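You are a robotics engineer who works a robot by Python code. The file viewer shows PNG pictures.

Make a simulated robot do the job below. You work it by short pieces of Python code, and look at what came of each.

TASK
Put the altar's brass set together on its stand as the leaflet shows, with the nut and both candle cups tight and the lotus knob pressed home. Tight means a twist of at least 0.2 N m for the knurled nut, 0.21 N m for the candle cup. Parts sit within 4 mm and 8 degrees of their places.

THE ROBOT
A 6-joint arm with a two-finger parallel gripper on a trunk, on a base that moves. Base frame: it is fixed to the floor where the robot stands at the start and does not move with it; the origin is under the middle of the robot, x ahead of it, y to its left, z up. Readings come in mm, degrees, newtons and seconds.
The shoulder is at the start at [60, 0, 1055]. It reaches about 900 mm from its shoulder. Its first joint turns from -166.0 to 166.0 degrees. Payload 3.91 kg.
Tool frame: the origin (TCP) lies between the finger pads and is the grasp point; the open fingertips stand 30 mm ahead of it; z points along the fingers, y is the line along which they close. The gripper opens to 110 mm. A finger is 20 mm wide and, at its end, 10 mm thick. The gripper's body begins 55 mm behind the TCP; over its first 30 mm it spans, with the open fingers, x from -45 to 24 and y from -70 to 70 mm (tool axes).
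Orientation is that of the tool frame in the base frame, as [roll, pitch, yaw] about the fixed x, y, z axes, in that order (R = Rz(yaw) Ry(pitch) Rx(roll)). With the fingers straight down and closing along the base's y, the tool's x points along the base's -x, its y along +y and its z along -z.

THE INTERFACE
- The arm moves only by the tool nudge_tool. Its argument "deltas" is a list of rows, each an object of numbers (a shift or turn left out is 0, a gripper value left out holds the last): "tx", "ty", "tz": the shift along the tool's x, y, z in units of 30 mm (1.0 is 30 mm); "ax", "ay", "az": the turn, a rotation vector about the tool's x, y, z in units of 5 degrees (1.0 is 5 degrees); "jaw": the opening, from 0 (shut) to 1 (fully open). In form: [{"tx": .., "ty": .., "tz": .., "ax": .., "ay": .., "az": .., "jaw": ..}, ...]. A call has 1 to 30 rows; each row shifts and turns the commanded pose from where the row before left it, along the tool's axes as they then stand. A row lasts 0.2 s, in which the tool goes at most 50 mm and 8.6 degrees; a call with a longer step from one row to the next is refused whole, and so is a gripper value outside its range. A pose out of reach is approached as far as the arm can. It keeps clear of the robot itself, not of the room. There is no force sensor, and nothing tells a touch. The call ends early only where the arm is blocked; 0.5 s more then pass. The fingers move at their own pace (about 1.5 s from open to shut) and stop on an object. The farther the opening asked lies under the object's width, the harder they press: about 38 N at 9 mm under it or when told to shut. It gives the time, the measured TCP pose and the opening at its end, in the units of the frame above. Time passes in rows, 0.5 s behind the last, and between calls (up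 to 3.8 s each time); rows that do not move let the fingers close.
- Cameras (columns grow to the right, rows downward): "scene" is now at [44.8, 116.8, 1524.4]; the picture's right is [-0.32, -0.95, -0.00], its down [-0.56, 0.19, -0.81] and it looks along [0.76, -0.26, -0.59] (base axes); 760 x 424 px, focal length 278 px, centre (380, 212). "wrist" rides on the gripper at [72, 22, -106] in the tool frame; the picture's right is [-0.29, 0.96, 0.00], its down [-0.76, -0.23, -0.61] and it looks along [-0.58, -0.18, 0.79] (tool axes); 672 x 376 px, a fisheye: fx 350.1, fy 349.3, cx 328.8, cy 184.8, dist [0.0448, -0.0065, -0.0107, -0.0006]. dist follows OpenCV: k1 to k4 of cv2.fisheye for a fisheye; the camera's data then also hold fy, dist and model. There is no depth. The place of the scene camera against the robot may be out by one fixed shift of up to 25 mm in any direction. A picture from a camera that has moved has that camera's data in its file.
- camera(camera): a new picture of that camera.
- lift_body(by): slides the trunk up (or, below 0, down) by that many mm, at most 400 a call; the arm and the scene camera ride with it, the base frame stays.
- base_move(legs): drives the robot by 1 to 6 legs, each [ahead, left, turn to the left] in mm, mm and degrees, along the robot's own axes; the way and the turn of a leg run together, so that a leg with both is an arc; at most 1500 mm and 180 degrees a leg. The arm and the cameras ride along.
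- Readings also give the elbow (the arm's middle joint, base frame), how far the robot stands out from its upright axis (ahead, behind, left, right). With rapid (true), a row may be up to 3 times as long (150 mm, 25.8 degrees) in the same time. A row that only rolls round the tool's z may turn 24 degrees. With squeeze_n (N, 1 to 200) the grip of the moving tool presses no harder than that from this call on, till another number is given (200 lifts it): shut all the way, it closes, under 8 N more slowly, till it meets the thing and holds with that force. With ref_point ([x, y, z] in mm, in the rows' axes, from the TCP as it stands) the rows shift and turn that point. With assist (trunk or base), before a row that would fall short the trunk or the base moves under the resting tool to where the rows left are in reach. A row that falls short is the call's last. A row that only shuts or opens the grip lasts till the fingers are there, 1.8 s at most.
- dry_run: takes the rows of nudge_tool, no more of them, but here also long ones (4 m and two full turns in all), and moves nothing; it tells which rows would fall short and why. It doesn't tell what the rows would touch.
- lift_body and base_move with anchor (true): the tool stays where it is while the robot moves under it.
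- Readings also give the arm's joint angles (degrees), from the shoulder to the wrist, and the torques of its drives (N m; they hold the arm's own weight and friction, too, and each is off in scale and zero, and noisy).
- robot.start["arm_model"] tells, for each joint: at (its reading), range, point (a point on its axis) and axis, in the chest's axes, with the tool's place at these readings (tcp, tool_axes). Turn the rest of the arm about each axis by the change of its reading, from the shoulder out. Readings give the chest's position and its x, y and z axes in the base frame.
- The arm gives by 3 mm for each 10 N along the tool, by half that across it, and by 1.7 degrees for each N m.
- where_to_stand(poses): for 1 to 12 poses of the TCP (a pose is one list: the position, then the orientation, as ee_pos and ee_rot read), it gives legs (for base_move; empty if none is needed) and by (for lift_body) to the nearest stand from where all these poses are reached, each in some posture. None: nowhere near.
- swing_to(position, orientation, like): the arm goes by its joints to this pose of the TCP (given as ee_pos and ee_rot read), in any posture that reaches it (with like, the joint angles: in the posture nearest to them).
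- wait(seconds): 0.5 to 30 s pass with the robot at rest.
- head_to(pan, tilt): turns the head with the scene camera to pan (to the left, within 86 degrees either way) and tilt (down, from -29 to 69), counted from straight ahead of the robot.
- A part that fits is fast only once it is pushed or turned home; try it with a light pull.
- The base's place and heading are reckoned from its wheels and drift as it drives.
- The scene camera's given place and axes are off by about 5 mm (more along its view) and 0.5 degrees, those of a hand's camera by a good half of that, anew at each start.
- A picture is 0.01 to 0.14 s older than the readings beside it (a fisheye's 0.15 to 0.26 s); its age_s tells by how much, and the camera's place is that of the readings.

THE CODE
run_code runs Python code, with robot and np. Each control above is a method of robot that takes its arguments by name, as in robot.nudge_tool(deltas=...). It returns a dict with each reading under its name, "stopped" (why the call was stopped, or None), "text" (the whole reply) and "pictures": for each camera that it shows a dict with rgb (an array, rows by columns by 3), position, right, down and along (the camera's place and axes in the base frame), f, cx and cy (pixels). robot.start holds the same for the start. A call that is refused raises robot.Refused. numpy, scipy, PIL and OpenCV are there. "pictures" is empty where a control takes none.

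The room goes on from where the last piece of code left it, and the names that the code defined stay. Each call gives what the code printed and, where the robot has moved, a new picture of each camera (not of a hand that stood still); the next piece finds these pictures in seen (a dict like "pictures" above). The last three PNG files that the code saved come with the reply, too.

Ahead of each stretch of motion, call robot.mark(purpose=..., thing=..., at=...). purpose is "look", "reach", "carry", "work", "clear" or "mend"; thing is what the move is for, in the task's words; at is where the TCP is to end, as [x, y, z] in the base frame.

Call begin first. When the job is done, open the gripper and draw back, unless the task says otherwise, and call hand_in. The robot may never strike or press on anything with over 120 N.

Request:
begin()

```text
The code runs in /workdir/runs/start0.
time_s: 0.0
ee_pos: [292.4, -333.8, 1076.3]
ee_rot: [180.0, -0.1, -180.0]
width: 109.8
joint angles: [55.1, 19.6, 0.0, 87.4, 0.0, 73.0, -55.1]
joint torques: [-0.37, -14.74, 0.39, -9.04, 0.02, -0.08, -0.07]
elbow: [115.1, -78.3, 1405.1]
trunk travel left (down, up): [-495.0, 95.0]
robot x, y, heading: [-0.8, 0.3, 0.1]
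stands out: [347.0, 296.0, 296.0, 404.0]
chest position: [0.6, -0.4, 1054.0]
chest axes: [[1.0, 0.0, -0.0002], [0.0, 1.0, 0.0002], [0.0002, -0.0002, 1.0]]
head pan, tilt: [-18.8, 36.3]
at 0 s; pictures: scene, wrist
```

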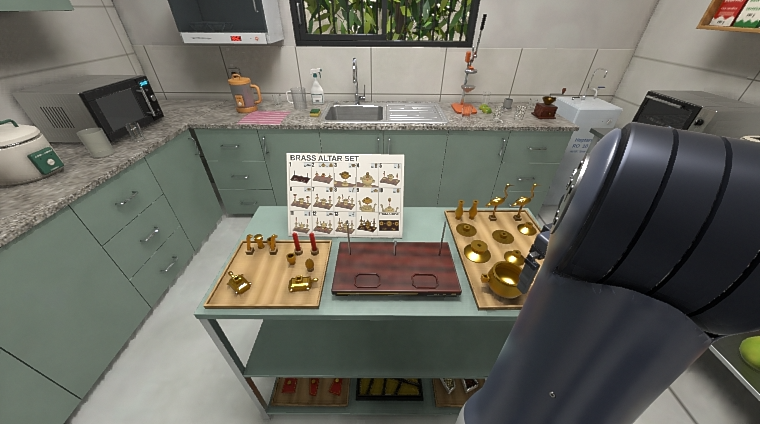

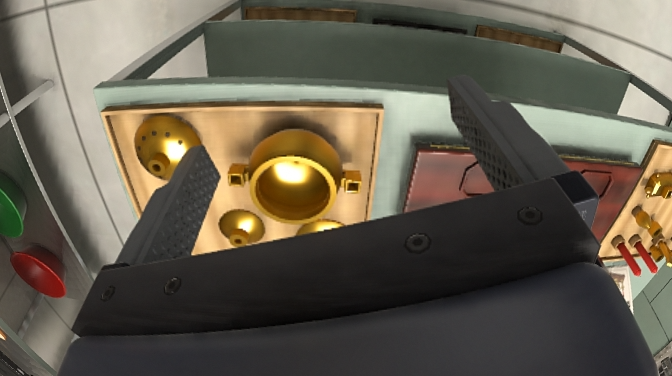

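```python
from PIL import Image
import cv2, json
s=robot.start
print(s.keys())
print(s['text'])
print(s['arm_model'])
p=s['pictures']['scene']
print({k:v for k,v in p.items() if k!='rgb'})
print({k:v for k,v in s['pictures']['wrist'].items() if k!='rgb'})
def crop(rgb,box,sc,name):
    x0,y0,x1,y1=box
    im=Image.fromarray(rgb[y0:y1,x0:x1]).resize((int((x1-x0)*sc),int((y1-y0)*sc)),Image.LANCZOS)
    im.save(name)
crop(p['rgb'],(280,145,415,245),8,'leaf.png')
crop(p['rgb'],(190,170,570,325),4,'tab.png')
```

```text
dict_keys(['stopped', 'text', 'time_s', 'ee_pos', 'ee_rot', 'width', 'joint angles', 'joint torques', 'elbow', 'trunk travel left (down, up)', 'robot x, y, heading', 'stands out', 'chest position', 'chest axes', 'head pan, tilt', 'pictures', 'arm_model'])
time_s: 0.0
ee_pos: [292.4, -333.8, 1076.3]
ee_rot: [180.0, -0.1, -180.0]
width: 109.8
joint angles: [55.1, 19.6, 0.0, 87.4, 0.0, 73.0, -55.1]
joint torques: [-0.37, -14.74, 0.39, -9.04, 0.02, -0.08, -0.07]
elbow: [115.1, -78.3, 1405.1]
trunk travel left (down, up): [-495.0, 95.0]
robot x, y, heading: [-0.8, 0.3, 0.1]
stands out: [347.0, 296.0, 296.0, 404.0]
chest position: [0.6, -0.4, 1054.0]
chest axes: [[1.0, 0.0, -0.0002], [0.0, 1.0, 0.0002], [0.0002, -0.0002, 1.0]]
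head pan, tilt: [-18.8, 36.3]
{'at': [55.06, 19.62, 0.0, 87.35, -0.01, 73.04, -55.06], 'range': [[-164.0, 164.0], [-84.0, 118.0], [0.0, 0.0], [2.0, 152.0], [-164.0, 164.0], [-115.0, 115.0], [-172.0, 172.0]], 'point': [[59.8, 0.2, -165.5], [59.8, 0.2, 0.2], [80.8, -29.8, 103.0], [113.5, -76.7, 353.1], [167.4, -153.8, 293.1], [292.6, -333.0, 226.5], [292.6, -333.0, 156.5]], 'axis': [[0.0002, -0.0002, -1.0], [0.8198, 0.5727, 0.0], [0.0, 0.0, 0.0], [0.8198, 0.5727, 0.0], [0.5478, -0.7842, -0.2915], [0.8198, 0.5727, -0.0001], [0.0001, -0.0002, -1.0]], 'slides': [False, False, False, False, False, False, False], 'tcp': [292.6, -333.1, 21.5], 'tool_axes': [[-1.0, 0.0, -0.0001], [0.0, 1.0, -0.0002], [0.0001, -0.0002, -1.0]]}
{'position': array([  44.8,  116.8, 1524.4]), 'right': array([-3.227e-01, -9.465e-01, -2.000e-04]), 'down': array([-0.56  ,  0.1911, -0.8061]), 'along': array([ 0.763 , -0.2601, -0.5917]), 'f': 277.8, 'cx': 380.0, 'cy': 212.0, 'age_s': 0.033}
{'position': array([ 219.6, -313.2, 1182.9]), 'right': array([ 2.900e-01,  9.571e-01, -4.000e-04]), 'down': array([ 0.7598, -0.23  ,  0.6083]), 'along': array([ 0.5821, -0.1766, -0.7938]), 'f': 350.1, 'cx': 328.8, 'cy': 184.8, 'fy': 349.3, 'dist': array([ 0.0448, -0.0065, -0.0107, -0.0006]), 'model': 'fisheye', 'age_s': 0.221}
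at 0 s; pictures: leaf.png, tab.png
```

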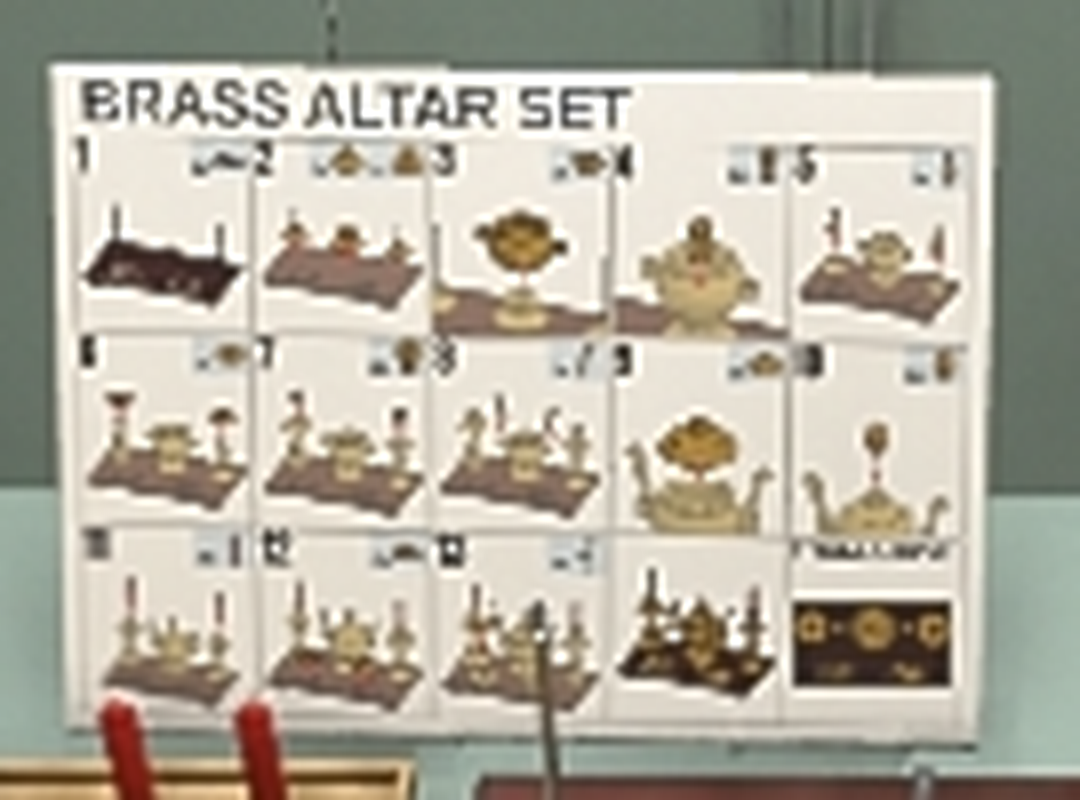

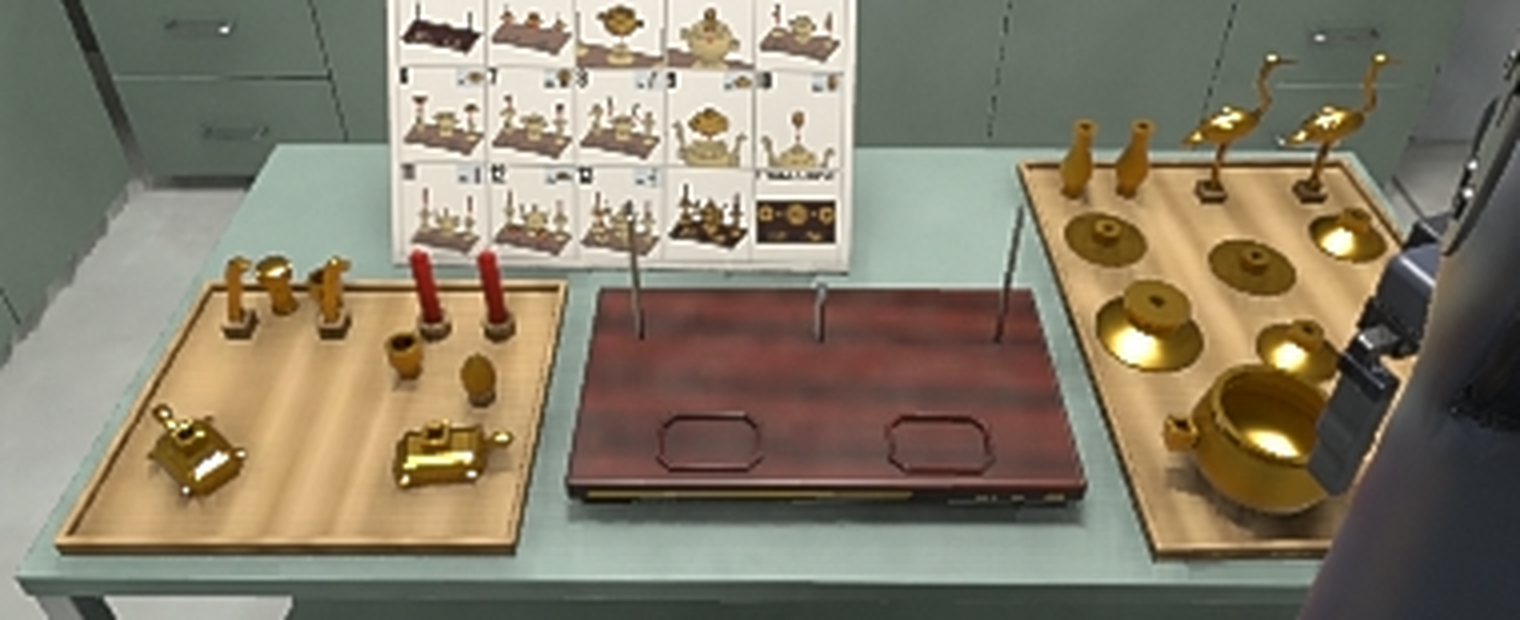

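```python
from scipy.spatial.transform import Rotation as Rot
np.set_printoptions(precision=1,suppress=True,linewidth=160)
def ray(p,u,v):
    if p.get('model')=='fisheye':
        K=np.array([[p['f'],0,p['cx']],[0,p['fy'],p['cy']],[0,0,1.]])
        xd=(u-p['cx'])/p['f']; yd=(v-p['cy'])/p['fy']
        td=np.hypot(xd,yd); t=td; k=p['dist']
        for i in range(20):
            f=t*(1+k[0]*t**2+k[1]*t**4+k[2]*t**6+k[3]*t**8)-td
            df=1+3*k[0]*t**2+5*k[1]*t**4+7*k[2]*t**6+9*k[3]*t**8
            t-=f/df
        s=np.sin(t)/td if td>1e-9 else 1
        d=np.array([xd*s,yd*s,np.cos(t)])
    else:
        d=np.array([(u-p['cx'])/p['f'],(v-p['cy'])/p['f'],1.])
    w=d[0]*np.array(p['right'])+d[1]*np.array(p['down'])+d[2]*np.array(p['along'])
    return np.array(p['position'],float),w/np.linalg.norm(w)
def proj(p,X):
    X=np.atleast_2d(np.array(X,float))-np.array(p['position'])
    x=X@np.array(p['right']);y=X@np.array(p['down']);z=X@np.array(p['along'])
    if p.get('model')=='fisheye':
        r=np.hypot(x,y);t=np.arctan2(r,z);k=p['dist']
        td=t*(1+k[0]*t**2+k[1]*t**4+k[2]*t**6+k[3]*t**8)
        return np.stack([p['cx']+p['f']*td*x/np.maximum(r,1e-9),p['cy']+p['fy']*td*y/np.maximum(r,1e-9)],1)
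    return np.stack([p['cx']+p['f']*x/z,p['cy']+p['f']*y/z],1)
def onz(p,u,v,z):
    o,d=ray(p,u,v);return o+d*(z-o[2])/d[2]
def tri(obs):
    A=np.zeros((3,3));b=np.zeros(3);rs=[]
    for p,u,v in obs:
        o,d=ray(p,u,v);M=np.eye(3)-np.outer(d,d);A+=M;b+=M@o;rs.append((o,M))
    X=np.linalg.solve(A,b)
    return X,np.array([np.linalg.norm(M@(X-o)) for o,M in rs])
S0=s['pictures']['scene'];W0=s['pictures']['wrist']
print(tri([(S0,190+1152/4,170+550/4),(W0,383,104)]))
print(tri([(S0,190+1085/4,170+488/4),(W0,416,145)]))
print(tri([(S0,190+1180/4,170+424/4),(W0,353,186)]))
crop(W0['rgb'],(80,60,672,300),2.6,'w.png')
```

```text
(array([ 397.2, -301.5,  833.4]), array([9.5, 9.5]))
(array([ 451.6, -276.5,  846.1]), array([9.2, 9.2]))
(array([ 463.7, -358. ,  875.2]), array([7.3, 7.3]))
at 0 s; pictures: w.png
```

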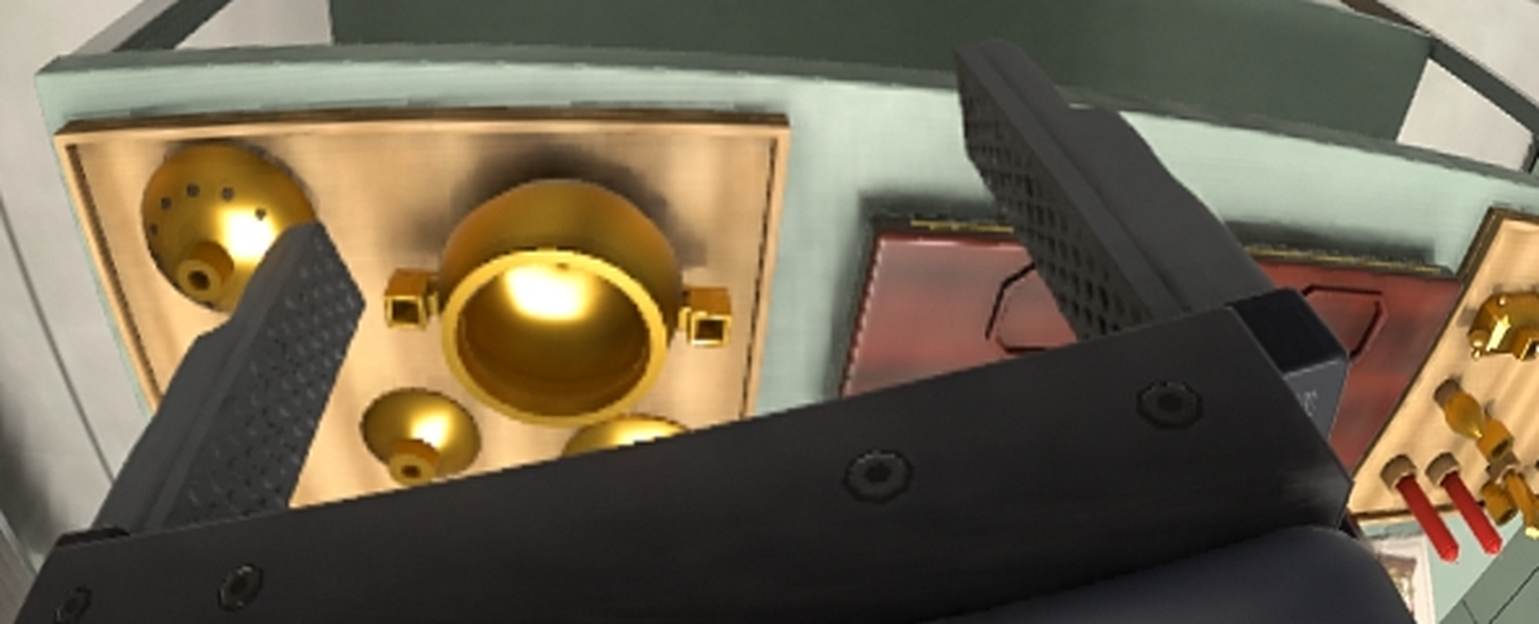

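```python
def t4(x,y): return 190+x/4,170+y/4
pts={'table FL':(20,578,820),'table BL':(277,146,820),'stand FL':(570,484,846),'stand FR':(1085,486,846),'stand BL':(600,290,846),'stand BR':(1033,291,846),
'rodL':(641,339,846),'rodC':(821,341,846),'rodR':(999,341,846),'recL':(710,442,846),'recR':(940,444,846),'leaf BL':(393,266,820),'leaf BR':(848,272,820),
'turtle1':(195,462,835),'turtle2':(445,462,835),'nut':(405,375,826),'knob':(481,398,826),'candle1':(434,333,826),'candle2':(499,335,826),'drag1':(240,331,826),'drag2':(334,331,826),'cup1':(283,308,826),
'stem1':(1075,193,826),'stem2':(1127,193,826),'crane1':(1211,196,826),'crane2':(1309,196,826),'dish1':(1105,240,830),'dish2':(1252,268,830),'foot1':(1347,240,828),'foot2':(1297,350,828),'bfoot':(1148,335,828),'bowl':(1270,470,826)}
for k,(x,y,z) in pts.items():
    print(k,onz(S0,*t4(x,y),z))
A=onz(S0,*t4(393,266),820);B=onz(S0,*t4(848,272),820)
print(np.linalg.norm(A-B))
```

```text
table FL [655.9 466.  820. ]
table BL [1163.7  297.3  820. ]
stand FL [589.3  80.5 846. ]
stand FR [ 464.1 -281.   846. ]
stand BL [790.8  14.2 846. ]
stand BR [ 664.2 -352.9  846. ]
rodL [719.1  -5.8 846. ]
rodC [ 667.3 -150.2  846. ]
rodR [ 618.4 -293.6  846. ]
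recL [593.6 -29.4 846. ]
recR [ 534.5 -196.7  846. ]
leaf BL [916.6 190.5 820. ]
leaf BR [ 768.1 -218.1  820. ]
turtle1 [712.  349.5 835. ]
turtle2 [649.7 167.1 835. ]
nut [762.  190.1 826. ]
knob [715.2 132.5 826. ]
candle1 [805.2 161.9 826. ]
candle2 [784.2 107.9 826. ]
drag1 [863.2 324.3 826. ]
drag2 [836.4 245.5 826. ]
cup1 [882.  288.4 826. ]
stem1 [ 799.3 -483.4  826. ]
stem2 [ 782.  -534.1  826. ]
crane1 [ 749.8 -612.8  826. ]
crane2 [ 717.4 -708.   826. ]
dish1 [ 720.4 -467.2  830. ]
dish2 [ 640.3 -575.1  830. ]
foot1 [ 646.3 -691.7  828. ]
foot2 [ 540.6 -543.4  828. ]
bfoot [ 597.8 -432.1  828. ]
bowl [ 443.3 -436.6  826. ]
434.7419165355733
at 0 s; pictures: none, as the robot has not moved
```

```python
am=s['arm_model']
AT=np.array(am['at']);PT=np.array(am['point']);AX=np.array(am['axis']);RG=np.array(am['range'])
TCP0=np.array(am['tcp']);R0=np.array(am['tool_axes']).T
def fk(q,full=False):
    R=np.eye(3);t=np.zeros(3);pts=[];axs=[]
    for i in range(7):
        pts.append(R@PT[i]+t);axs.append(R@AX[i])
        if i==2: continue
        Ri=Rot.from_rotvec(AX[i]/np.linalg.norm(AX[i])*np.radians(q[i]-AT[i])).as_matrix()
        ti=PT[i]-Ri@PT[i]
        t=R@ti+t;R=R@Ri
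    if full: return R@TCP0+t,R@R0,np.array(pts),np.array(axs)
    return R@TCP0+t,R@R0
print(fk(AT))
for u,v in [(130,82),(220,78),(330,80),(420,88),(600,125)]:
    for z in (800,820,840): print(u,v,z,onz(W0,u,v,z))
def height(p,base,u,v):
    o,d=ray(p,u,v);k=np.dot(base[:2]-o[:2],d[:2])/np.dot(d[:2],d[:2]);return o+k*d
for nm,b,t,z in [('rodL',(641,339),(629,205),846),('rodC',(821,341),(822,286),846),('rodR',(999,341),(1020,205),846),('crane',(1211,196),(1235,58),826),('stem',(1075,193),(1086,125),826),('candle',(434,333),(420,253),826)]:
    B=onz(S0,*t4(*b),z);print(nm,B,height(S0,B,*t4(*t)))
B=onz(S0,*t4(393,266),820); print(B, height(S0,B,287,153))
```

```text
(array([ 292.6, -333.1,   21.5]), array([[-1.,  0.,  0.],
       [ 0.,  1., -0.],
       [-0., -0., -1.]]))
130 82 800 [ 273.3 -589.   800. ]
130 82 820 [ 270.5 -574.6  820. ]
130 82 840 [ 267.7 -560.2  840. ]
220 78 800 [ 312.6 -474.4  800. ]
220 78 820 [ 307.8 -466.   820. ]
220 78 840 [ 302.9 -457.6  840. ]
330 80 800 [ 355.8 -353.1  800. ]
330 80 820 [ 348.7 -351.1  820. ]
330 80 840 [ 341.6 -349.   840. ]
420 88 800 [ 393.8 -253.9  800. ]
420 88 820 [ 384.7 -257.   820. ]
420 88 840 [ 375.6 -260.1  840. ]
600 125 800 [509.6  14.3 800. ]
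600 125 820 [494.5  -2.8 820. ]
600 125 840 [479.3 -19.9 840. ]
rodL [719.1  -5.8 846. ] [719.1  -5.7 991.3]
rodC [ 667.3 -150.2  846. ] [ 667.8 -149.1  908.9]
rodR [ 618.4 -293.6  846. ] [ 619.7 -291.7  992.7]
crane [ 749.8 -612.8  826. ] [ 760.5 -602.2  985.9]
stem [ 799.3 -483.4  826. ] [ 801.3 -480.9  909.8]
candle [805.2 161.9 826. ] [805.5 157.8 917.6]
[916.6 190.5 820. ] [ 917.5  131.1 1153.8]
at 0 s; pictures: none, as the robot has not moved
```

```python
a=onz(S0,*t4(20,578),820);b=onz(S0,*t4(1310,587),820);print(a,b,np.degrees(np.arctan2(a[0]-b[0],a[1]-b[1])))
a=onz(S0,*t4(277,146),820);b=onz(S0,*t4(1340,149),820);print(a,b,np.degrees(np.arctan2(a[0]-b[0],a[1]-b[1])))
def Rtool(head,tilt,camtop=True):
    h=np.array([np.cos(np.radians(head)),np.sin(np.radians(head)),0]);up=np.array([0,0,1.]);t=np.radians(tilt)
    z=np.sin(t)*h-np.cos(t)*up; x=np.cos(t)*h+np.sin(t)*up
    if not camtop: x=-x
    return np.stack([x,np.cross(z,x),z],1)
def ik(p,R,q0,it=60):
    q=np.array(q0,float)
    for _ in range(it):
        pp,RR,pts,axs=fk(q,True)
        e=np.r_[(p-pp)/300,Rot.from_matrix(R@RR.T).as_rotvec()]
        if np.linalg.norm(e)<1e-4: return q,True
        J=np.zeros((6,7))
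        for i in range(7):
            if i==2: continue
            J[:3,i]=np.cross(axs[i],pp-pts[i])/300;J[3:,i]=axs[i]
        dq=J.T@np.linalg.solve(J@J.T+1e-4*np.eye(6),e)
        m=np.abs(dq).max()
        if m>0.3: dq*=0.3/m
        q+=np.degrees(dq)
    return q,False
def wrap(a): return (np.array(a)+180)%360-180
for P in [(540,0,-150),(540,0,-20),(540,150,-150),(540,-150,-150),(700,-400,-200)]:
  for head in (0,30,60,90,-30,-60,-90):
    for tilt in (45,60):
        q,ok=ik(np.array(P,float),Rtool(head,tilt),[0,20,0,60,0.1,30,170 if head>=0 else -170])
        q=wrap(q);q2=q.copy();q2[4]=wrap(q[4]+180);q2[5]=-q[5];q2[6]=wrap(q[6]+180)
        if tilt==45: print(P,head,tilt,ok,q,'|',q2[4:])
```

```text
[655.9 466.  820. ] [ 353.2 -399.5  820. ] 19.28147649545973
[1163.7  297.3  820. ] [ 781.  -806.2  820. ] 19.122898307799623
(540, 0, -150) 0 45 True [   0.1   38.2    0.   113.3   -0.2  -16.6 -179.9] | [179.8  16.6   0.1]
(540, 0, -150) 30 45 True [ 11.6  40.3   0.  108.3  99.9  28.5  46.6] | [ -80.1  -28.5 -133.4]
(540, 0, -150) 60 45 True [17.1 45.8  0.  95.5 65.1 49.5 53.4] | [-114.9  -49.5 -126.6]
(540, 0, -150) 90 45 True [16.8 53.1  0.  79.1 45.7 71.1 48.5] | [-134.3  -71.1 -131.5]
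(540, 0, -150) -30 45 True [ -11.5   40.3    0.   108.3 -100.1   28.4  -46.5] | [ 79.9 -28.4 133.5]
(540, 0, -150) -60 45 True [-17.1  45.7   0.   95.5 -65.1  49.4 -53.4] | [114.9 -49.4 126.6]
(540, 0, -150) -90 45 True [-16.8  53.1   0.   79.2 -45.7  71.1 -48.6] | [134.3 -71.1 131.4]
(540, 0, -20) 0 45 True [  0.1  18.7   0.  109.1   0.4   7.2 179.6] | [-179.6   -7.2   -0.4]
(540, 0, -20) 30 45 True [ 11.6  22.2   0.  104.3  61.5  32.3  90.6] | [-118.5  -32.3  -89.4]
(540, 0, -20) 60 45 True [17.1 30.4  0.  91.8 53.3 59.4 73.6] | [-126.7  -59.4 -106.4]
(540, 0, -20) 90 45 True [16.8 40.2  0.  75.5 43.  83.  60.4] | [-137.   -83.  -119.6]
(540, 0, -20) -30 45 True [-11.5  22.2   0.  104.3 -61.5  32.2 -90.7] | [118.5 -32.2  89.3]
(540, 0, -20) -60 45 True [-17.1  30.4   0.   91.8 -53.3  59.3 -73.6] | [126.7 -59.3 106.4]
(540, 0, -20) -90 45 True [-16.8  40.2   0.   75.6 -43.   82.9 -60.4] | [137.  -82.9 119.6]
(540, 150, -150) 0 45 True [ -24.1   40.7    0.   107.3 -121.    19.6  -40. ] | [ 59.  -19.6 140. ]
(540, 150, -150) 30 45 True [-12.3  40.4   0.  108.1 133.5  17.3  32.5] | [ -46.5  -17.3 -147.5]
(540, 150, -150) 60 45 True [-3.4 44.1  0.  99.2 79.4 36.9 56.1] | [-100.6  -36.9 -123.9]
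(540, 150, -150) 90 45 True [-0.6 50.9  0.  84.  54.9 59.8 55.1] | [-125.1  -59.8 -124.9]
(540, 150, -150) -30 45 True [-32.1  45.    0.   97.2 -74.6  40.4 -56.7] | [105.4 -40.4 123.3]
(540, 150, -150) -60 45 True [-34.   52.1   0.   81.4 -52.2  63.2 -54.2] | [127.8 -63.2 125.8]
(540, 150, -150) -90 45 True [-31.5  60.2   0.   63.6 -37.2  85.  -45.3] | [142.8 -85.  134.7]
(540, -150, -150) 0 45 True [ 24.1  40.7   0.  107.3 120.7  19.7  40.2] | [ -59.3  -19.7 -139.8]
(540, -150, -150) 30 45 True [32.1 45.1  0.  97.1 74.5 40.4 56.8] | [-105.5  -40.4 -123.2]
(540, -150, -150) 60 45 True [34.1 52.1  0.  81.3 52.1 63.3 54.2] | [-127.9  -63.3 -125.8]
(540, -150, -150) 90 45 True [31.6 60.3  0.  63.5 37.2 85.1 45.3] | [-142.8  -85.1 -134.7]
(540, -150, -150) -30 45 True [  12.4   40.4    0.   108.1 -133.7   17.2  -32.3] | [ 46.3 -17.2 147.7]
(540, -150, -150) -60 45 True [  3.5  44.1   0.   99.2 -79.5  36.9 -56.1] | [100.5 -36.9 123.9]
(540, -150, -150) -90 45 True [  0.6  50.9   0.   84.  -55.   59.7 -55.1] | [125.  -59.7 124.9]
(700, -400, -200) 0 45 True [ 38.9  76.2   0.   39.3  47.8  36.8 108.8] | [-132.2  -36.8  -71.2]
(700, -400, -200) 30 45 True [ 42.6  95.7   0.   -2.4  44.2  75.4 100.2] | [-135.8  -75.4  -79.8]
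(700, -400, -200) 60 45 False [42.8 98.4  0.  -9.  41.4 98.8 80.5] | [-138.6  -98.8  -99.5]
(700, -400, -200) 90 45 False [ 40.6  98.    0.   -9.6  32.2 115.6  55.8] | [-147.8 -115.6 -124.2]
(700, -400, -200) -30 45 True [ 32.5  71.9   0.   48.8   7.1  14.5 171.4] | [-172.9  -14.5   -8.6]
(700, -400, -200) -60 45 True [  25.8   75.1    0.    41.6  -47.1   32.8 -112.2] | [132.9 -32.8  67.8]
(700, -400, -200) -90 45 True [ 21.7  89.5   0.   10.6 -45.3  67.5 -98.3] | [134.7 -67.5  81.7]
at 0 s; pictures: none, as the robot has not moved
```

```python
robot.mark(purpose="look",thing="gap between base and table",at=[292,-334,1076])
r=robot.head_to(pan=-5,tilt=56)
print(r['text'])
```

```text
time_s: 1.2
ee_pos: [292.4, -333.8, 1076.3]
ee_rot: [180.0, -0.1, -180.0]
width: 109.8
joint angles: [55.1, 19.6, 0.0, 87.4, 0.0, 73.0, -55.1]
joint torques: [0.06, -14.87, -0.11, -9.11, -0.01, -0.15, 0.0]
elbow: [115.1, -78.3, 1405.1]
trunk travel left (down, up): [-495.0, 95.0]
robot x, y, heading: [-0.8, 0.3, 0.1]
stands out: [347.0, 296.0, 296.0, 404.0]
chest position: [0.6, -0.4, 1054.0]
chest axes: [[1.0, 0.0, -0.0002], [0.0, 1.0, 0.0002], [0.0002, -0.0002, 1.0]]
head pan, tilt: [-5.0, 55.9]
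at 1 s; pictures: scene, wrist
```

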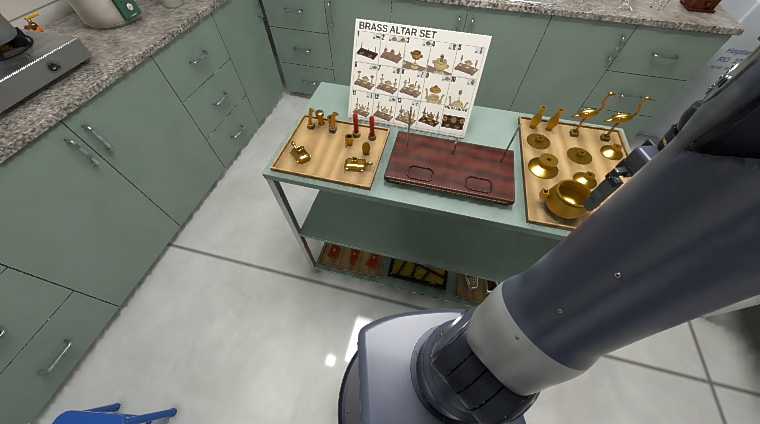

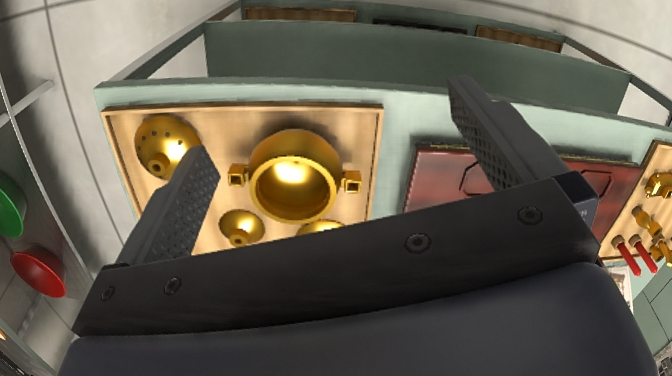

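```python
S1=seen['scene'];print({k:v for k,v in S1.items() if k!='rgb'})
crop(S1['rgb'],(250,160,560,424),4,'b.png')
print('leg foot',onz(S1,316,271,0))
for z in (700,800,860): print(z,onz(S1,420,311,z),onz(S1,362,330,z))
for z in (100,300): print(z,onz(S1,339,410,z),onz(S1,358,355,z))
print(onz(S1,263,175,820))
```

```text
{'position': array([  27.1,  144.8, 1490.1]), 'right': array([-0.1, -1. , -0. ]), 'down': array([-0.8,  0.1, -0.6]), 'along': array([ 0.6, -0. , -0.8]), 'f': 277.8, 'cx': 380.0, 'cy': 212.0, 'age_s': 0.029}
leg foot [660.2 453.1   0. ]
700 [219.9  16.9 700. ] [184.7 179.3 700. ]
800 [195.5  33.1 800. ] [164.8 174.9 800. ]
860 [180.9  42.8 860. ] [152.8 172.3 860. ]
100 [  7.1 314.6 100. ] [201.1 228.7 100. ]
300 [ 10.  290.2 300. ] [176.  216.6 300. ]
[653.3 465.6 820. ]
at 1 s; pictures: b.png
```

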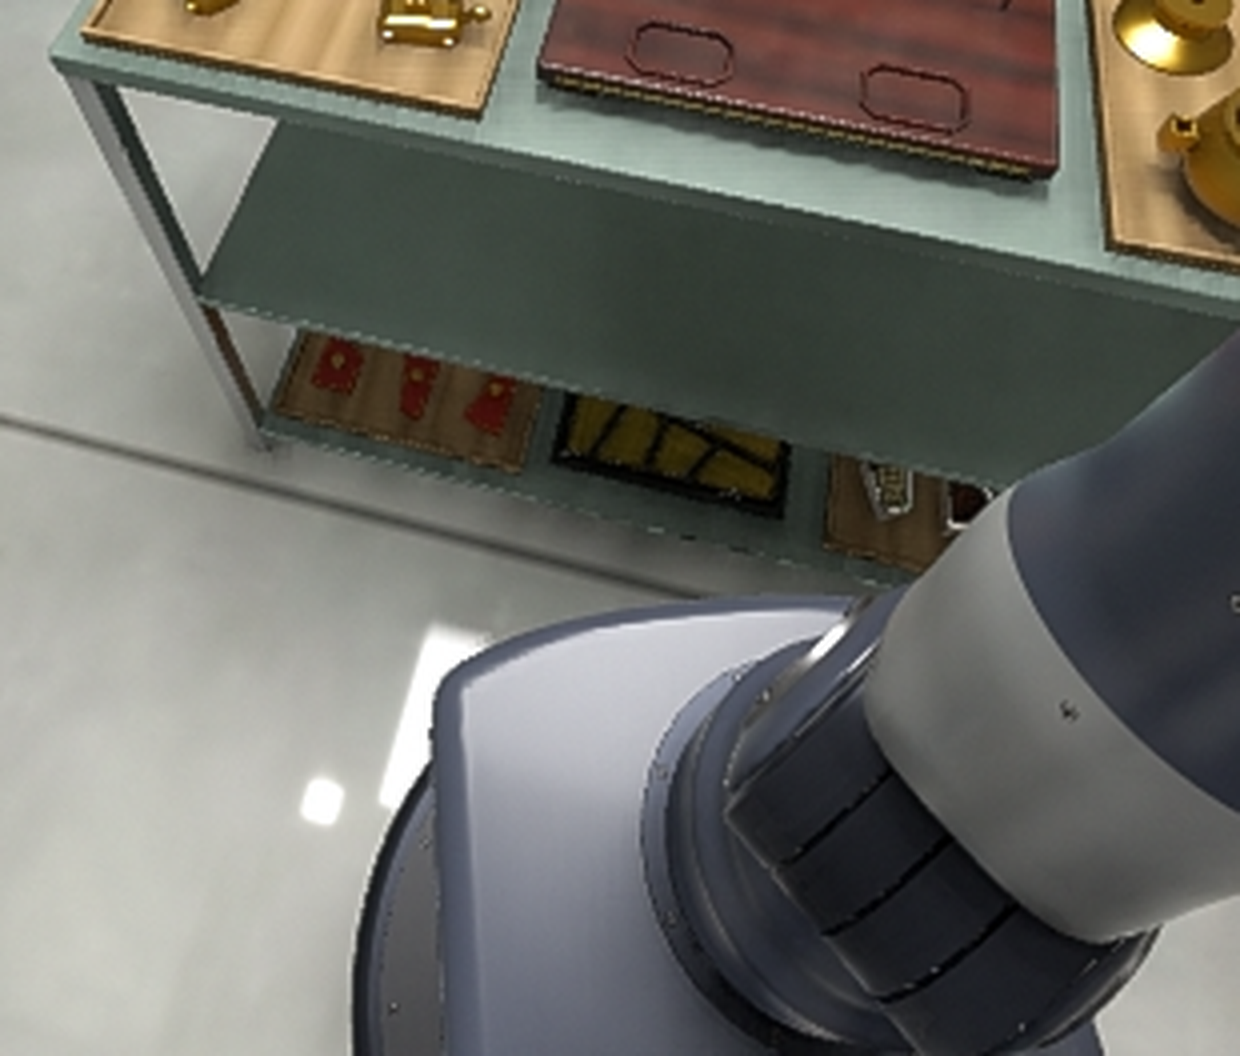

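```python
TH=-19.2
RT=Rot.from_euler('z',TH,degrees=True).as_matrix()   # table axes -> base
def toB(p): return RT@np.array(p,float)
def toT(p): return RT.T@np.array(p,float)
def picT(p):
    q=dict(p)
    for k in ('position','right','down','along'): q[k]=toT(p[k])
    return q
robot.mark(purpose="reach",thing="altar set on the table",at=[272,-459,1076])
r=robot.base_move(legs=[[112,-29,-19.3]])
print(r['text'])
r=robot.head_to(pan=-8,tilt=44)
print(r['text'])
```

```text
time_s: 2.8
ee_pos: [266.0, -460.7, 1076.7]
ee_rot: [180.0, 0.0, 160.2]
width: 109.8
joint angles: [55.1, 19.6, 0.0, 87.3, 0.0, 73.1, -55.1]
joint torques: [-0.76, -13.9, 0.21, -8.7, -0.04, -0.19, -0.03]
elbow: [183.9, -156.8, 1407.1]
trunk travel left (down, up): [-495.0, 95.0]
robot x, y, heading: [105.5, -48.5, -19.8]
stands out: [346.0, 296.0, 296.0, 403.0]
chest position: [104.6, -48.0, 1055.5]
chest axes: [[0.9407, -0.3392, 0.0002], [0.3392, 0.9407, 0.0], [-0.0002, 0.0, 1.0]]
head pan, tilt: [-5.0, 55.9]
time_s: 3.9
ee_pos: [266.4, -460.1, 1076.3]
ee_rot: [180.0, 0.0, 160.2]
width: 109.8
joint angles: [55.1, 19.6, 0.0, 87.3, 0.0, 73.0, -55.1]
joint torques: [0.22, -14.65, 0.02, -9.23, 0.02, -0.07, -0.05]
elbow: [186.2, -159.4, 1406.9]
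trunk travel left (down, up): [-495.0, 95.0]
robot x, y, heading: [105.5, -48.5, -19.8]
stands out: [347.0, 296.0, 296.0, 404.0]
chest position: [105.0, -48.4, 1055.5]
chest axes: [[0.941, -0.3384, -0.0002], [0.3384, 0.941, 0.0002], [0.0001, -0.0003, 1.0]]
head pan, tilt: [-8.1, 44.0]
at 4 s; pictures: scene, wrist
```

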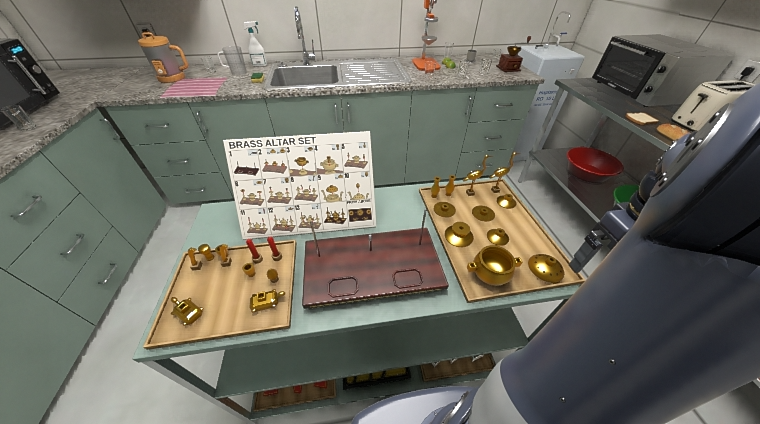

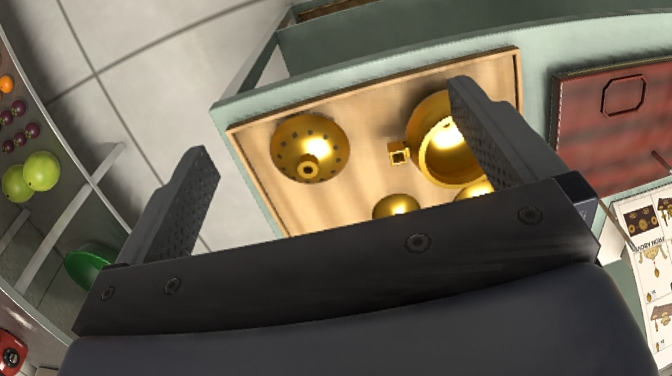

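```python
S2=picT(seen['scene']);W2=picT(seen['wrist']);S0T=picT(S0);S1T=picT(S1);W0T=picT(W0)
LAST=r
def poseT(r=None):
    r=r or LAST
    return toT(r['ee_pos']),RT.T@Rot.from_euler('xyz',r['ee_rot'],degrees=True).as_matrix()
p,R=poseT()
CAMP=R.T@(W2['position']-p);CAMR=R.T@np.stack([W2['right'],W2['down'],W2['along']],1)
print(p,CAMP,np.round(CAMR,3).tolist())
def vcam(p,R):
    q={k:W2[k] for k in ('f','fy','cx','cy','dist','model')}
    M=R@CAMR;q.update(position=p+R@CAMP,right=M[:,0],down=M[:,1],along=M[:,2]);return q
crop(S2['rgb'],(215,120,385,245),6,'leaf2.png')
crop(S2['rgb'],(410,140,600,310),6,'rt.png')
crop(S2['rgb'],(135,225,315,355),6,'lt.png')
for nm,o in [('TL',[(S0T,286.6,153),(S2,222.5,139.5),(S1T,355.5,19)]),('TR',[(S0T,404.3,154.5),(S2,370,131.5),(S1T,491,36)]),('BL',[(S0T,288.3,236.5),(S2,241,238),(S1T,348,115)]),('BR',[(S0T,402,238),(S2,376,227),(S1T,465,138)])]:
    print(nm,tri(o))
```

```text
[ 402.9 -346.9 1076.3] [  71.2   21.6 -105.9] [[-0.29, -0.76, -0.581], [0.957, -0.23, -0.178], [0.001, -0.608, 0.794]]
TL (array([ 969.2,  480.4, 1087.3]), array([0.5, 0.8, 1.2]))
TR (array([ 936.4,   42.5, 1096.3]), array([1.8, 2.6, 2.1]))
BL (array([786.1, 472.3, 842.5]), array([5.8, 2.8, 3.3]))
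BR (array([773. ,  47. , 841.2]), array([2. , 0.3, 2.1]))
at 4 s; pictures: leaf2.png, rt.png, lt.png
```

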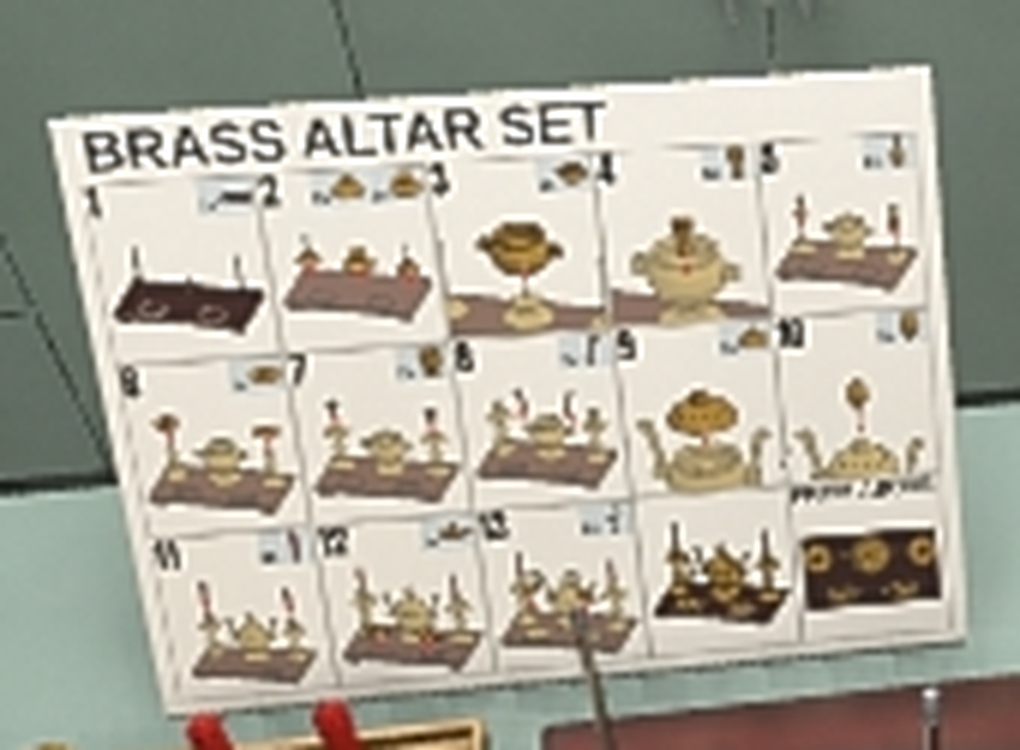

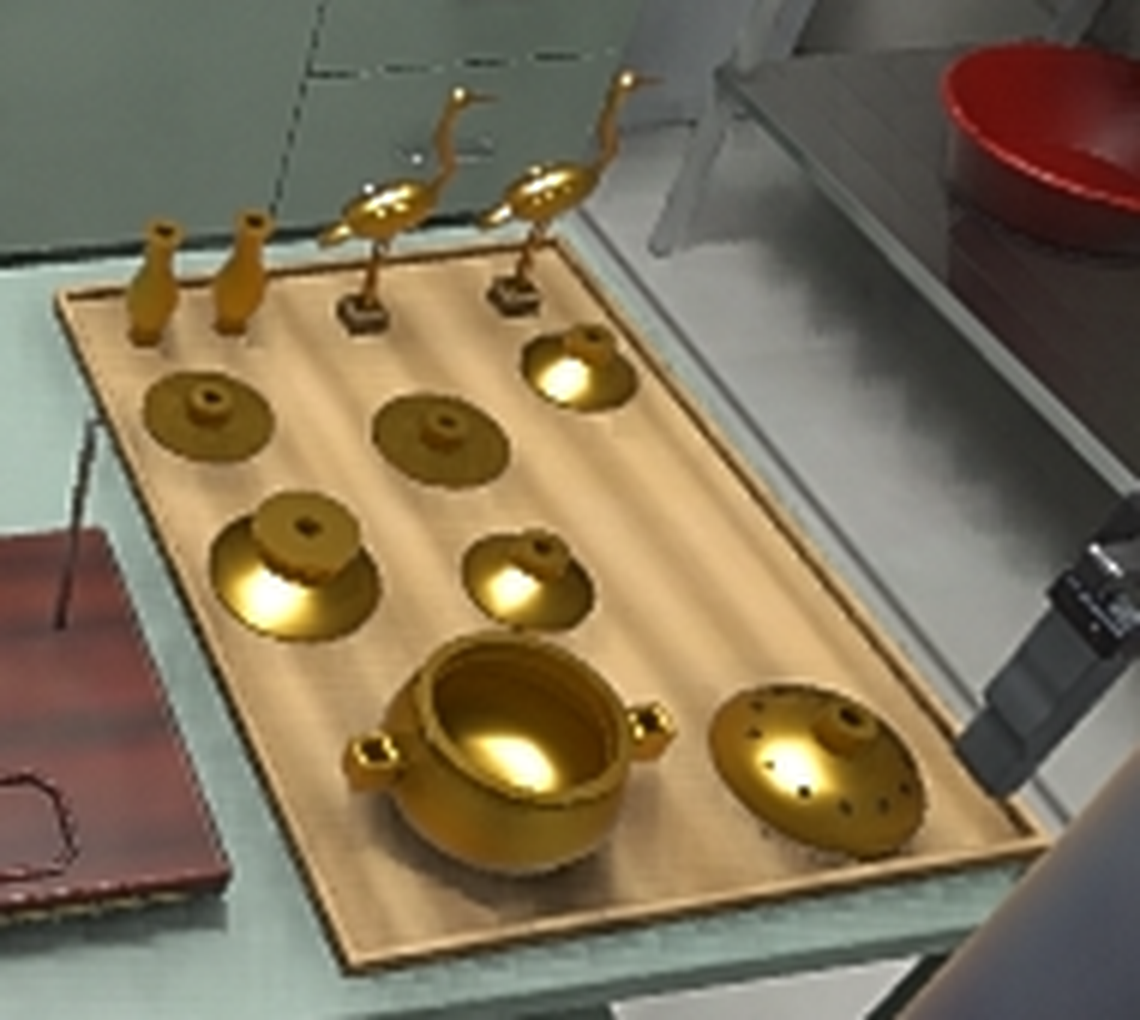

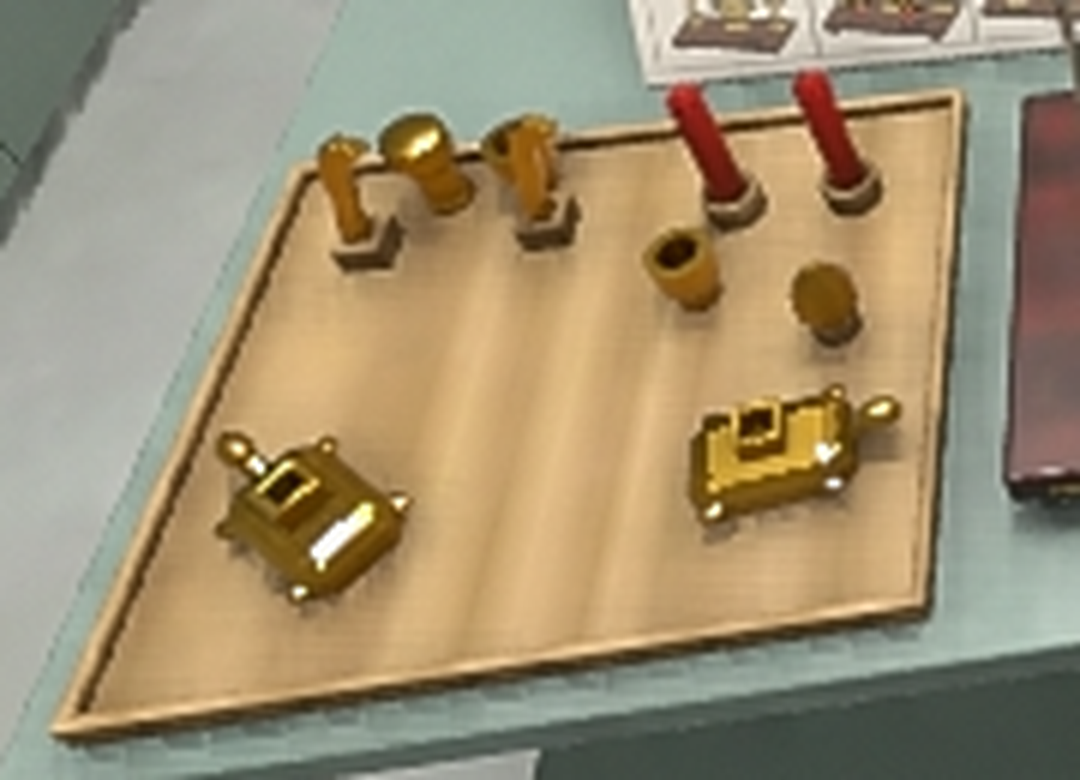

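```python
from scipy.spatial.transform import Slerp
CMD=[p.copy(),R.copy()]
def ang(Ra,Rb): return np.degrees(np.linalg.norm(Rot.from_matrix(Ra.T@Rb).as_rotvec()))
def slerp(Ra,Rb,t): return Ra@Rot.from_rotvec(Rot.from_matrix(Ra.T@Rb).as_rotvec()*t).as_matrix()
def path(wps,v=42,w=8.0,blend=30,start=None,ease=2.0):
    """wps: [(p,R),...] -> poses, one per row; corners are rounded, ends are eased"""
    st=start or CMD
    W=[(np.array(st[0],float),st[1])]+[(np.array(a,float),b) for a,b in wps]
    D=[W[0]]
    n=len(W)
    def lerp(A,B,t): return (A[0]+(B[0]-A[0])*t,slerp(A[1],B[1],t))
    fr=[]
    for i in range(1,n-1):
        l0=np.linalg.norm(W[i][0]-W[i-1][0]);l1=np.linalg.norm(W[i+1][0]-W[i][0])
        b=blend[i-1] if isinstance(blend,(list,tuple)) else blend
        fr.append((min(.45,b/max(l0,1e-6)),min(.45,b/max(l1,1e-6))))
    cur=W[0]
    for i in range(1,n):
        end=lerp(W[i-1],W[i],1-fr[i-1][0]) if i<n-1 else W[i]
        t0=fr[i-2][1] if i>1 else 0; t1=1-fr[i-1][0] if i<n-1 else 1
        for t in np.linspace(t0,t1,25)[1:]: D.append(lerp(W[i-1],W[i],t))
        if i<n-1:
            nx=lerp(W[i],W[i+1],fr[i-1][1])
            for t in np.linspace(0,1,13)[1:]: D.append(lerp(lerp(end,W[i],t),lerp(W[i],nx,t),t))
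    c=np.r_[0,np.cumsum([max(np.linalg.norm(b[0]-a[0])/v,ang(a[1],b[1])/w) for a,b in zip(D,D[1:])])]
    L=c[-1]
    if L<1e-6: return [W[-1]]
    N=int(np.ceil(L+min(ease,L*1.0+0.01)))
    tt=(np.arange(N)+.5); sp=np.minimum(1,np.minimum(tt,N-tt)/max(ease,1e-3)); sN=np.cumsum(sp)/sp.sum()*L
    while (sp/sp.sum()*L).max()>1.03:
        N+=1;tt=(np.arange(N)+.5); sp=np.minimum(1,np.minimum(tt,N-tt)/max(ease,1e-3)); sN=np.cumsum(sp)/sp.sum()*L
    out=[]
    for x in sN:
        k=min(max(np.searchsorted(c,x)-1,0),len(D)-2);t=(x-c[k])/max(c[k+1]-c[k],1e-9)
        out.append(lerp(D[k],D[k+1],min(t,1)))
    out[-1]=W[-1]
    return out
def rows_of(poses,jaw=None,start=None):
    a=start or CMD;rows=[]
    for i,b in enumerate(poses):
        t=a[1].T@(b[0]-a[0])/30;rv=np.degrees(Rot.from_matrix(a[1].T@b[1]).as_rotvec())/5
        row=dict(zip(('tx','ty','tz','ax','ay','az'),[round(float(x),5) for x in np.r_[t,rv]]))
        j=jaw.get(i,jaw.get(i-len(poses))) if isinstance(jaw,dict) else (jaw if i==0 else None)
        if j is not None: row['jaw']=float(np.clip(j/110,0,1))
        rows.append(row);a=b
    return rows
def chest(r=None):
    r=r or LAST
    return toT(r['chest position']),RT.T@np.array(r['chest axes']).T
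def joints(poses,q0=None,ch=None):
    cp,cR=ch or chest();q=np.array(LAST['joint angles'] if q0 is None else q0,float);Q=[];oks=[]
    for p_,R_ in poses:
        q,ok=ik(cR.T@(p_-cp),cR.T@R_,q);Q.append(q.copy());oks.append(ok)
    Q=np.array(Q);return Q,all(oks)
def check(poses,q0=None,ch=None,verbose=True):
    Q,ok=joints(poses,q0,ch)
    m=np.minimum(Q-RG[:,0],RG[:,1]-Q);m[:,2]=99
    Q0=np.vstack([np.array(LAST['joint angles'] if q0 is None else q0,float),Q])
    if verbose: print('rows',len(poses),'ik',ok,'margin',m.min(0).round(),'maxstep',np.abs(np.diff(Q0,axis=0)).max(0).round(),'end',Q[-1].round())
    return ok and m.min()>1.5
LOG=[]
def send(poses,jaw=None,extra=None,**kw):
    global LAST,CMD
    rows=rows_of(poses,jaw)+(extra or [])
    nchunk=int(np.ceil(len(rows)/30));sz=int(np.ceil(len(rows)/nchunk))
    for i in range(0,len(rows),sz):
        r=robot.nudge_tool(deltas=rows[i:i+sz],**kw);LAST=r
        if r['stopped']:
            print('STOPPED',r['stopped']);print(r['text']);CMD=list(poseT(r));return r
    if poses: CMD=[np.array(poses[-1][0],float),poses[-1][1]]
    p_,R_=poseT(r)
    print('t',r['time_s'],'at',p_,'err',p_-CMD[0],'rot',np.degrees(Rot.from_matrix(R_@CMD[1].T).as_rotvec()),'w',r['width'],'q',np.round(r['joint angles']),'tq',r['joint torques'])
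    return r
def mark(purpose,thing,p): robot.mark(purpose=purpose,thing=thing,at=[round(float(x),1) for x in toB(p)])
LEAF=np.array([[969,480,1087],[936,42,1096],[773,47,835],[786,472,835]])
Rl=Rtool(-12,31,False);cam=np.array([612,255,1128.]);pl=cam-Rl@CAMP
print(pl,proj(vcam(pl,Rl),LEAF))
P=path([((480,-150,1110),slerp(CMD[1],Rl,.35)),(pl,Rl)],blend=100)
check(P);print(robot.dry_run(deltas=rows_of(P))['text'])
```

```text
[ 720.6  209.8 1073.9] [[ 679.5  182.1]
 [ 283.   300.4]
 [ 179.    31.2]
 [ 576.4 -124.3]]
rows 18 ik True margin [110.  82.  99.  49. 139.  42. 118.] maxstep [7. 5. 0. 6. 3. 3. 9.] end [-29.  36.   0.  70. -25.  53.  52.]
every row is in reach
at 4 s; pictures: scene, wrist
```

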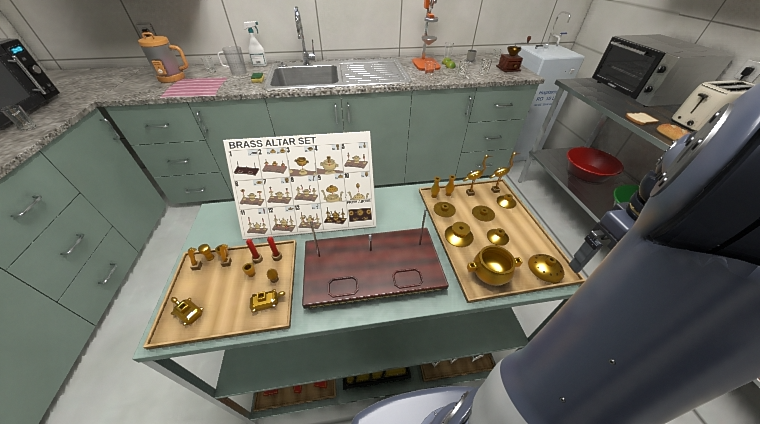

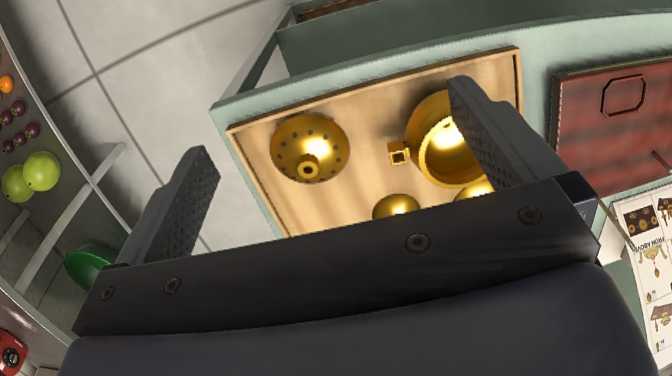

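```python
mask=np.zeros((376,672),np.uint8)
cv2.fillPoly(mask,[np.array([(50,376),(72,336),(100,263),(115,262),(125,238),(155,188),(172,176),(186,147),(205,143),(223,178),(194,254),(487,188),(450,118),(446,77),(470,72),(492,99),(510,103),(570,170),(585,170),(600,200),(600,262),(640,295),(672,335),(672,376)])],1)
mask=cv2.dilate(mask,np.ones((5,5),np.uint8))
def leafpt(u,v): # u 0 left..1 right, v 0 top..1 bottom
    return (LEAF[0]*(1-u)+LEAF[1]*u)*(1-v)+(LEAF[3]*(1-u)+LEAF[2]*u)*v
G=np.array([leafpt(u,v) for v in np.linspace(.14,.95,12) for u in np.linspace(.04,.96,20)])
Wt=np.array([(2.5 if (v>.42 and u>.2) else 1) for v in np.linspace(.14,.95,12) for u in np.linspace(.04,.96,20)])
rng=np.random.default_rng(0);best=[]
for dist in (260,300,340):
  b=None
  for i in range(6000):
    el=rng.uniform(22,45);az=rng.uniform(-12,12)
    d=np.array([np.cos(np.radians(el))*np.cos(np.radians(az)),np.cos(np.radians(el))*np.sin(np.radians(az)),-np.sin(np.radians(el))])
    cam=leafpt(.5,.6)-dist*d
    e2=el-rng.uniform(0,25);a2=az+rng.uniform(-20,20)
    al=np.array([np.cos(np.radians(e2))*np.cos(np.radians(a2)),np.cos(np.radians(e2))*np.sin(np.radians(a2)),-np.sin(np.radians(e2))])
    rt=np.cross([0,0,1.],al);rt/=np.linalg.norm(rt);M=np.stack([rt,np.cross(al,rt),al],1)@Rot.from_euler('z',rng.uniform(-20,20),degrees=True).as_matrix()
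    Rl=M@CAMR.T;U,_,Vt=np.linalg.svd(Rl);Rl=U@Vt;pl=cam-Rl@CAMP
    uv=proj(vcam(pl,Rl),G).round().astype(int);ins=(uv[:,0]>=0)&(uv[:,0]<672)&(uv[:,1]>=0)&(uv[:,1]<376)
    vis=np.zeros(len(G),bool);vis[ins]=mask[uv[ins,1],uv[ins,0]]==0
    sc=(vis*Wt).sum()/Wt.sum()
    if b is None or sc>b[0]: b=(sc,pl,Rl,vis,cam)
  best.append(b);print(dist,b[0],b[1],b[4],b[2][:,2].round(2).tolist());print('\n'.join(''.join('#' if x else '.' for x in row) for row in b[3].reshape(12,20)))
```

```text
260 0.8055555555555556 [ 752.1  290.9 1032.5] [ 647.2  260.3 1101.9] [0.34, 0.26, -0.91]
..................##
.................###
................####
...............#####
###########...######
###########..#######
.##########.########
.###################
.###################
####################
####################
####################
300 0.8611111111111112 [ 741.   316.4 1072.1] [ 635.   299.5 1144.5] [0.34, 0.16, -0.93]
.................###
.................###
........####...#####
###########...######
##########...#######
###########.########
.###################
.###################
####################
####################
####################
####################
340 0.9074074074074074 [ 663.9  317.6 1052.6] [ 543.9  282.9 1086.5] [0.59, 0.26, -0.76]
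................####
...########....#####
##########....######
##########...#######
#########...########
##########.#########
####################
####################
####################
####################
####################
####################
at 4 s; pictures: none, as the robot has not moved
```

```python
_,pl,Rl,_,_=best[1]
P=path([((520,-100,1115),slerp(CMD[1],Rl,.4)),(pl,Rl)],blend=120)
if check(P):
    mark("look","leaflet",pl);r=send(P)
    WL=picT(robot.camera(camera='wrist')['pictures']['wrist'])
    def rect(pic,u0,u1,v0,v1,sc=3.2):
        w=int((u1-u0)*435*sc);h=int((v1-v0)*310*sc)
        U,V=np.meshgrid(np.linspace(u0,u1,w),np.linspace(v0,v1,h))
        X=leafpt(U.reshape(-1,1),V.reshape(-1,1));uv=proj(pic,X).astype(np.float32)
        return cv2.remap(pic['rgb'],uv[:,0].reshape(h,w),uv[:,1].reshape(h,w),cv2.INTER_CUBIC)
    Image.fromarray(rect(WL,-.05,1.05,-.05,1.08)).save('leafw.png')
```

```text
rows 20 ik True margin [110.  71.  99.  47. 158.  42. 118.] maxstep [7. 5. 0. 7. 1. 2. 5.] end [-31.  47.   0.  49.  -3.  62.  13.]
t 8.9 at [ 743.1  317.2 1070.7] err [ 2.1  0.8 -1.4] rot [0.1 0.3 0.1] w 109.8 q [-31.  47.   0.  48.  -2.  63.  12.] tq [-0.34, -25.77, -0.14, -10.47, -0.01, -0.34, -0.01]
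at 9 s; pictures: scene, wrist, leafw.png
```

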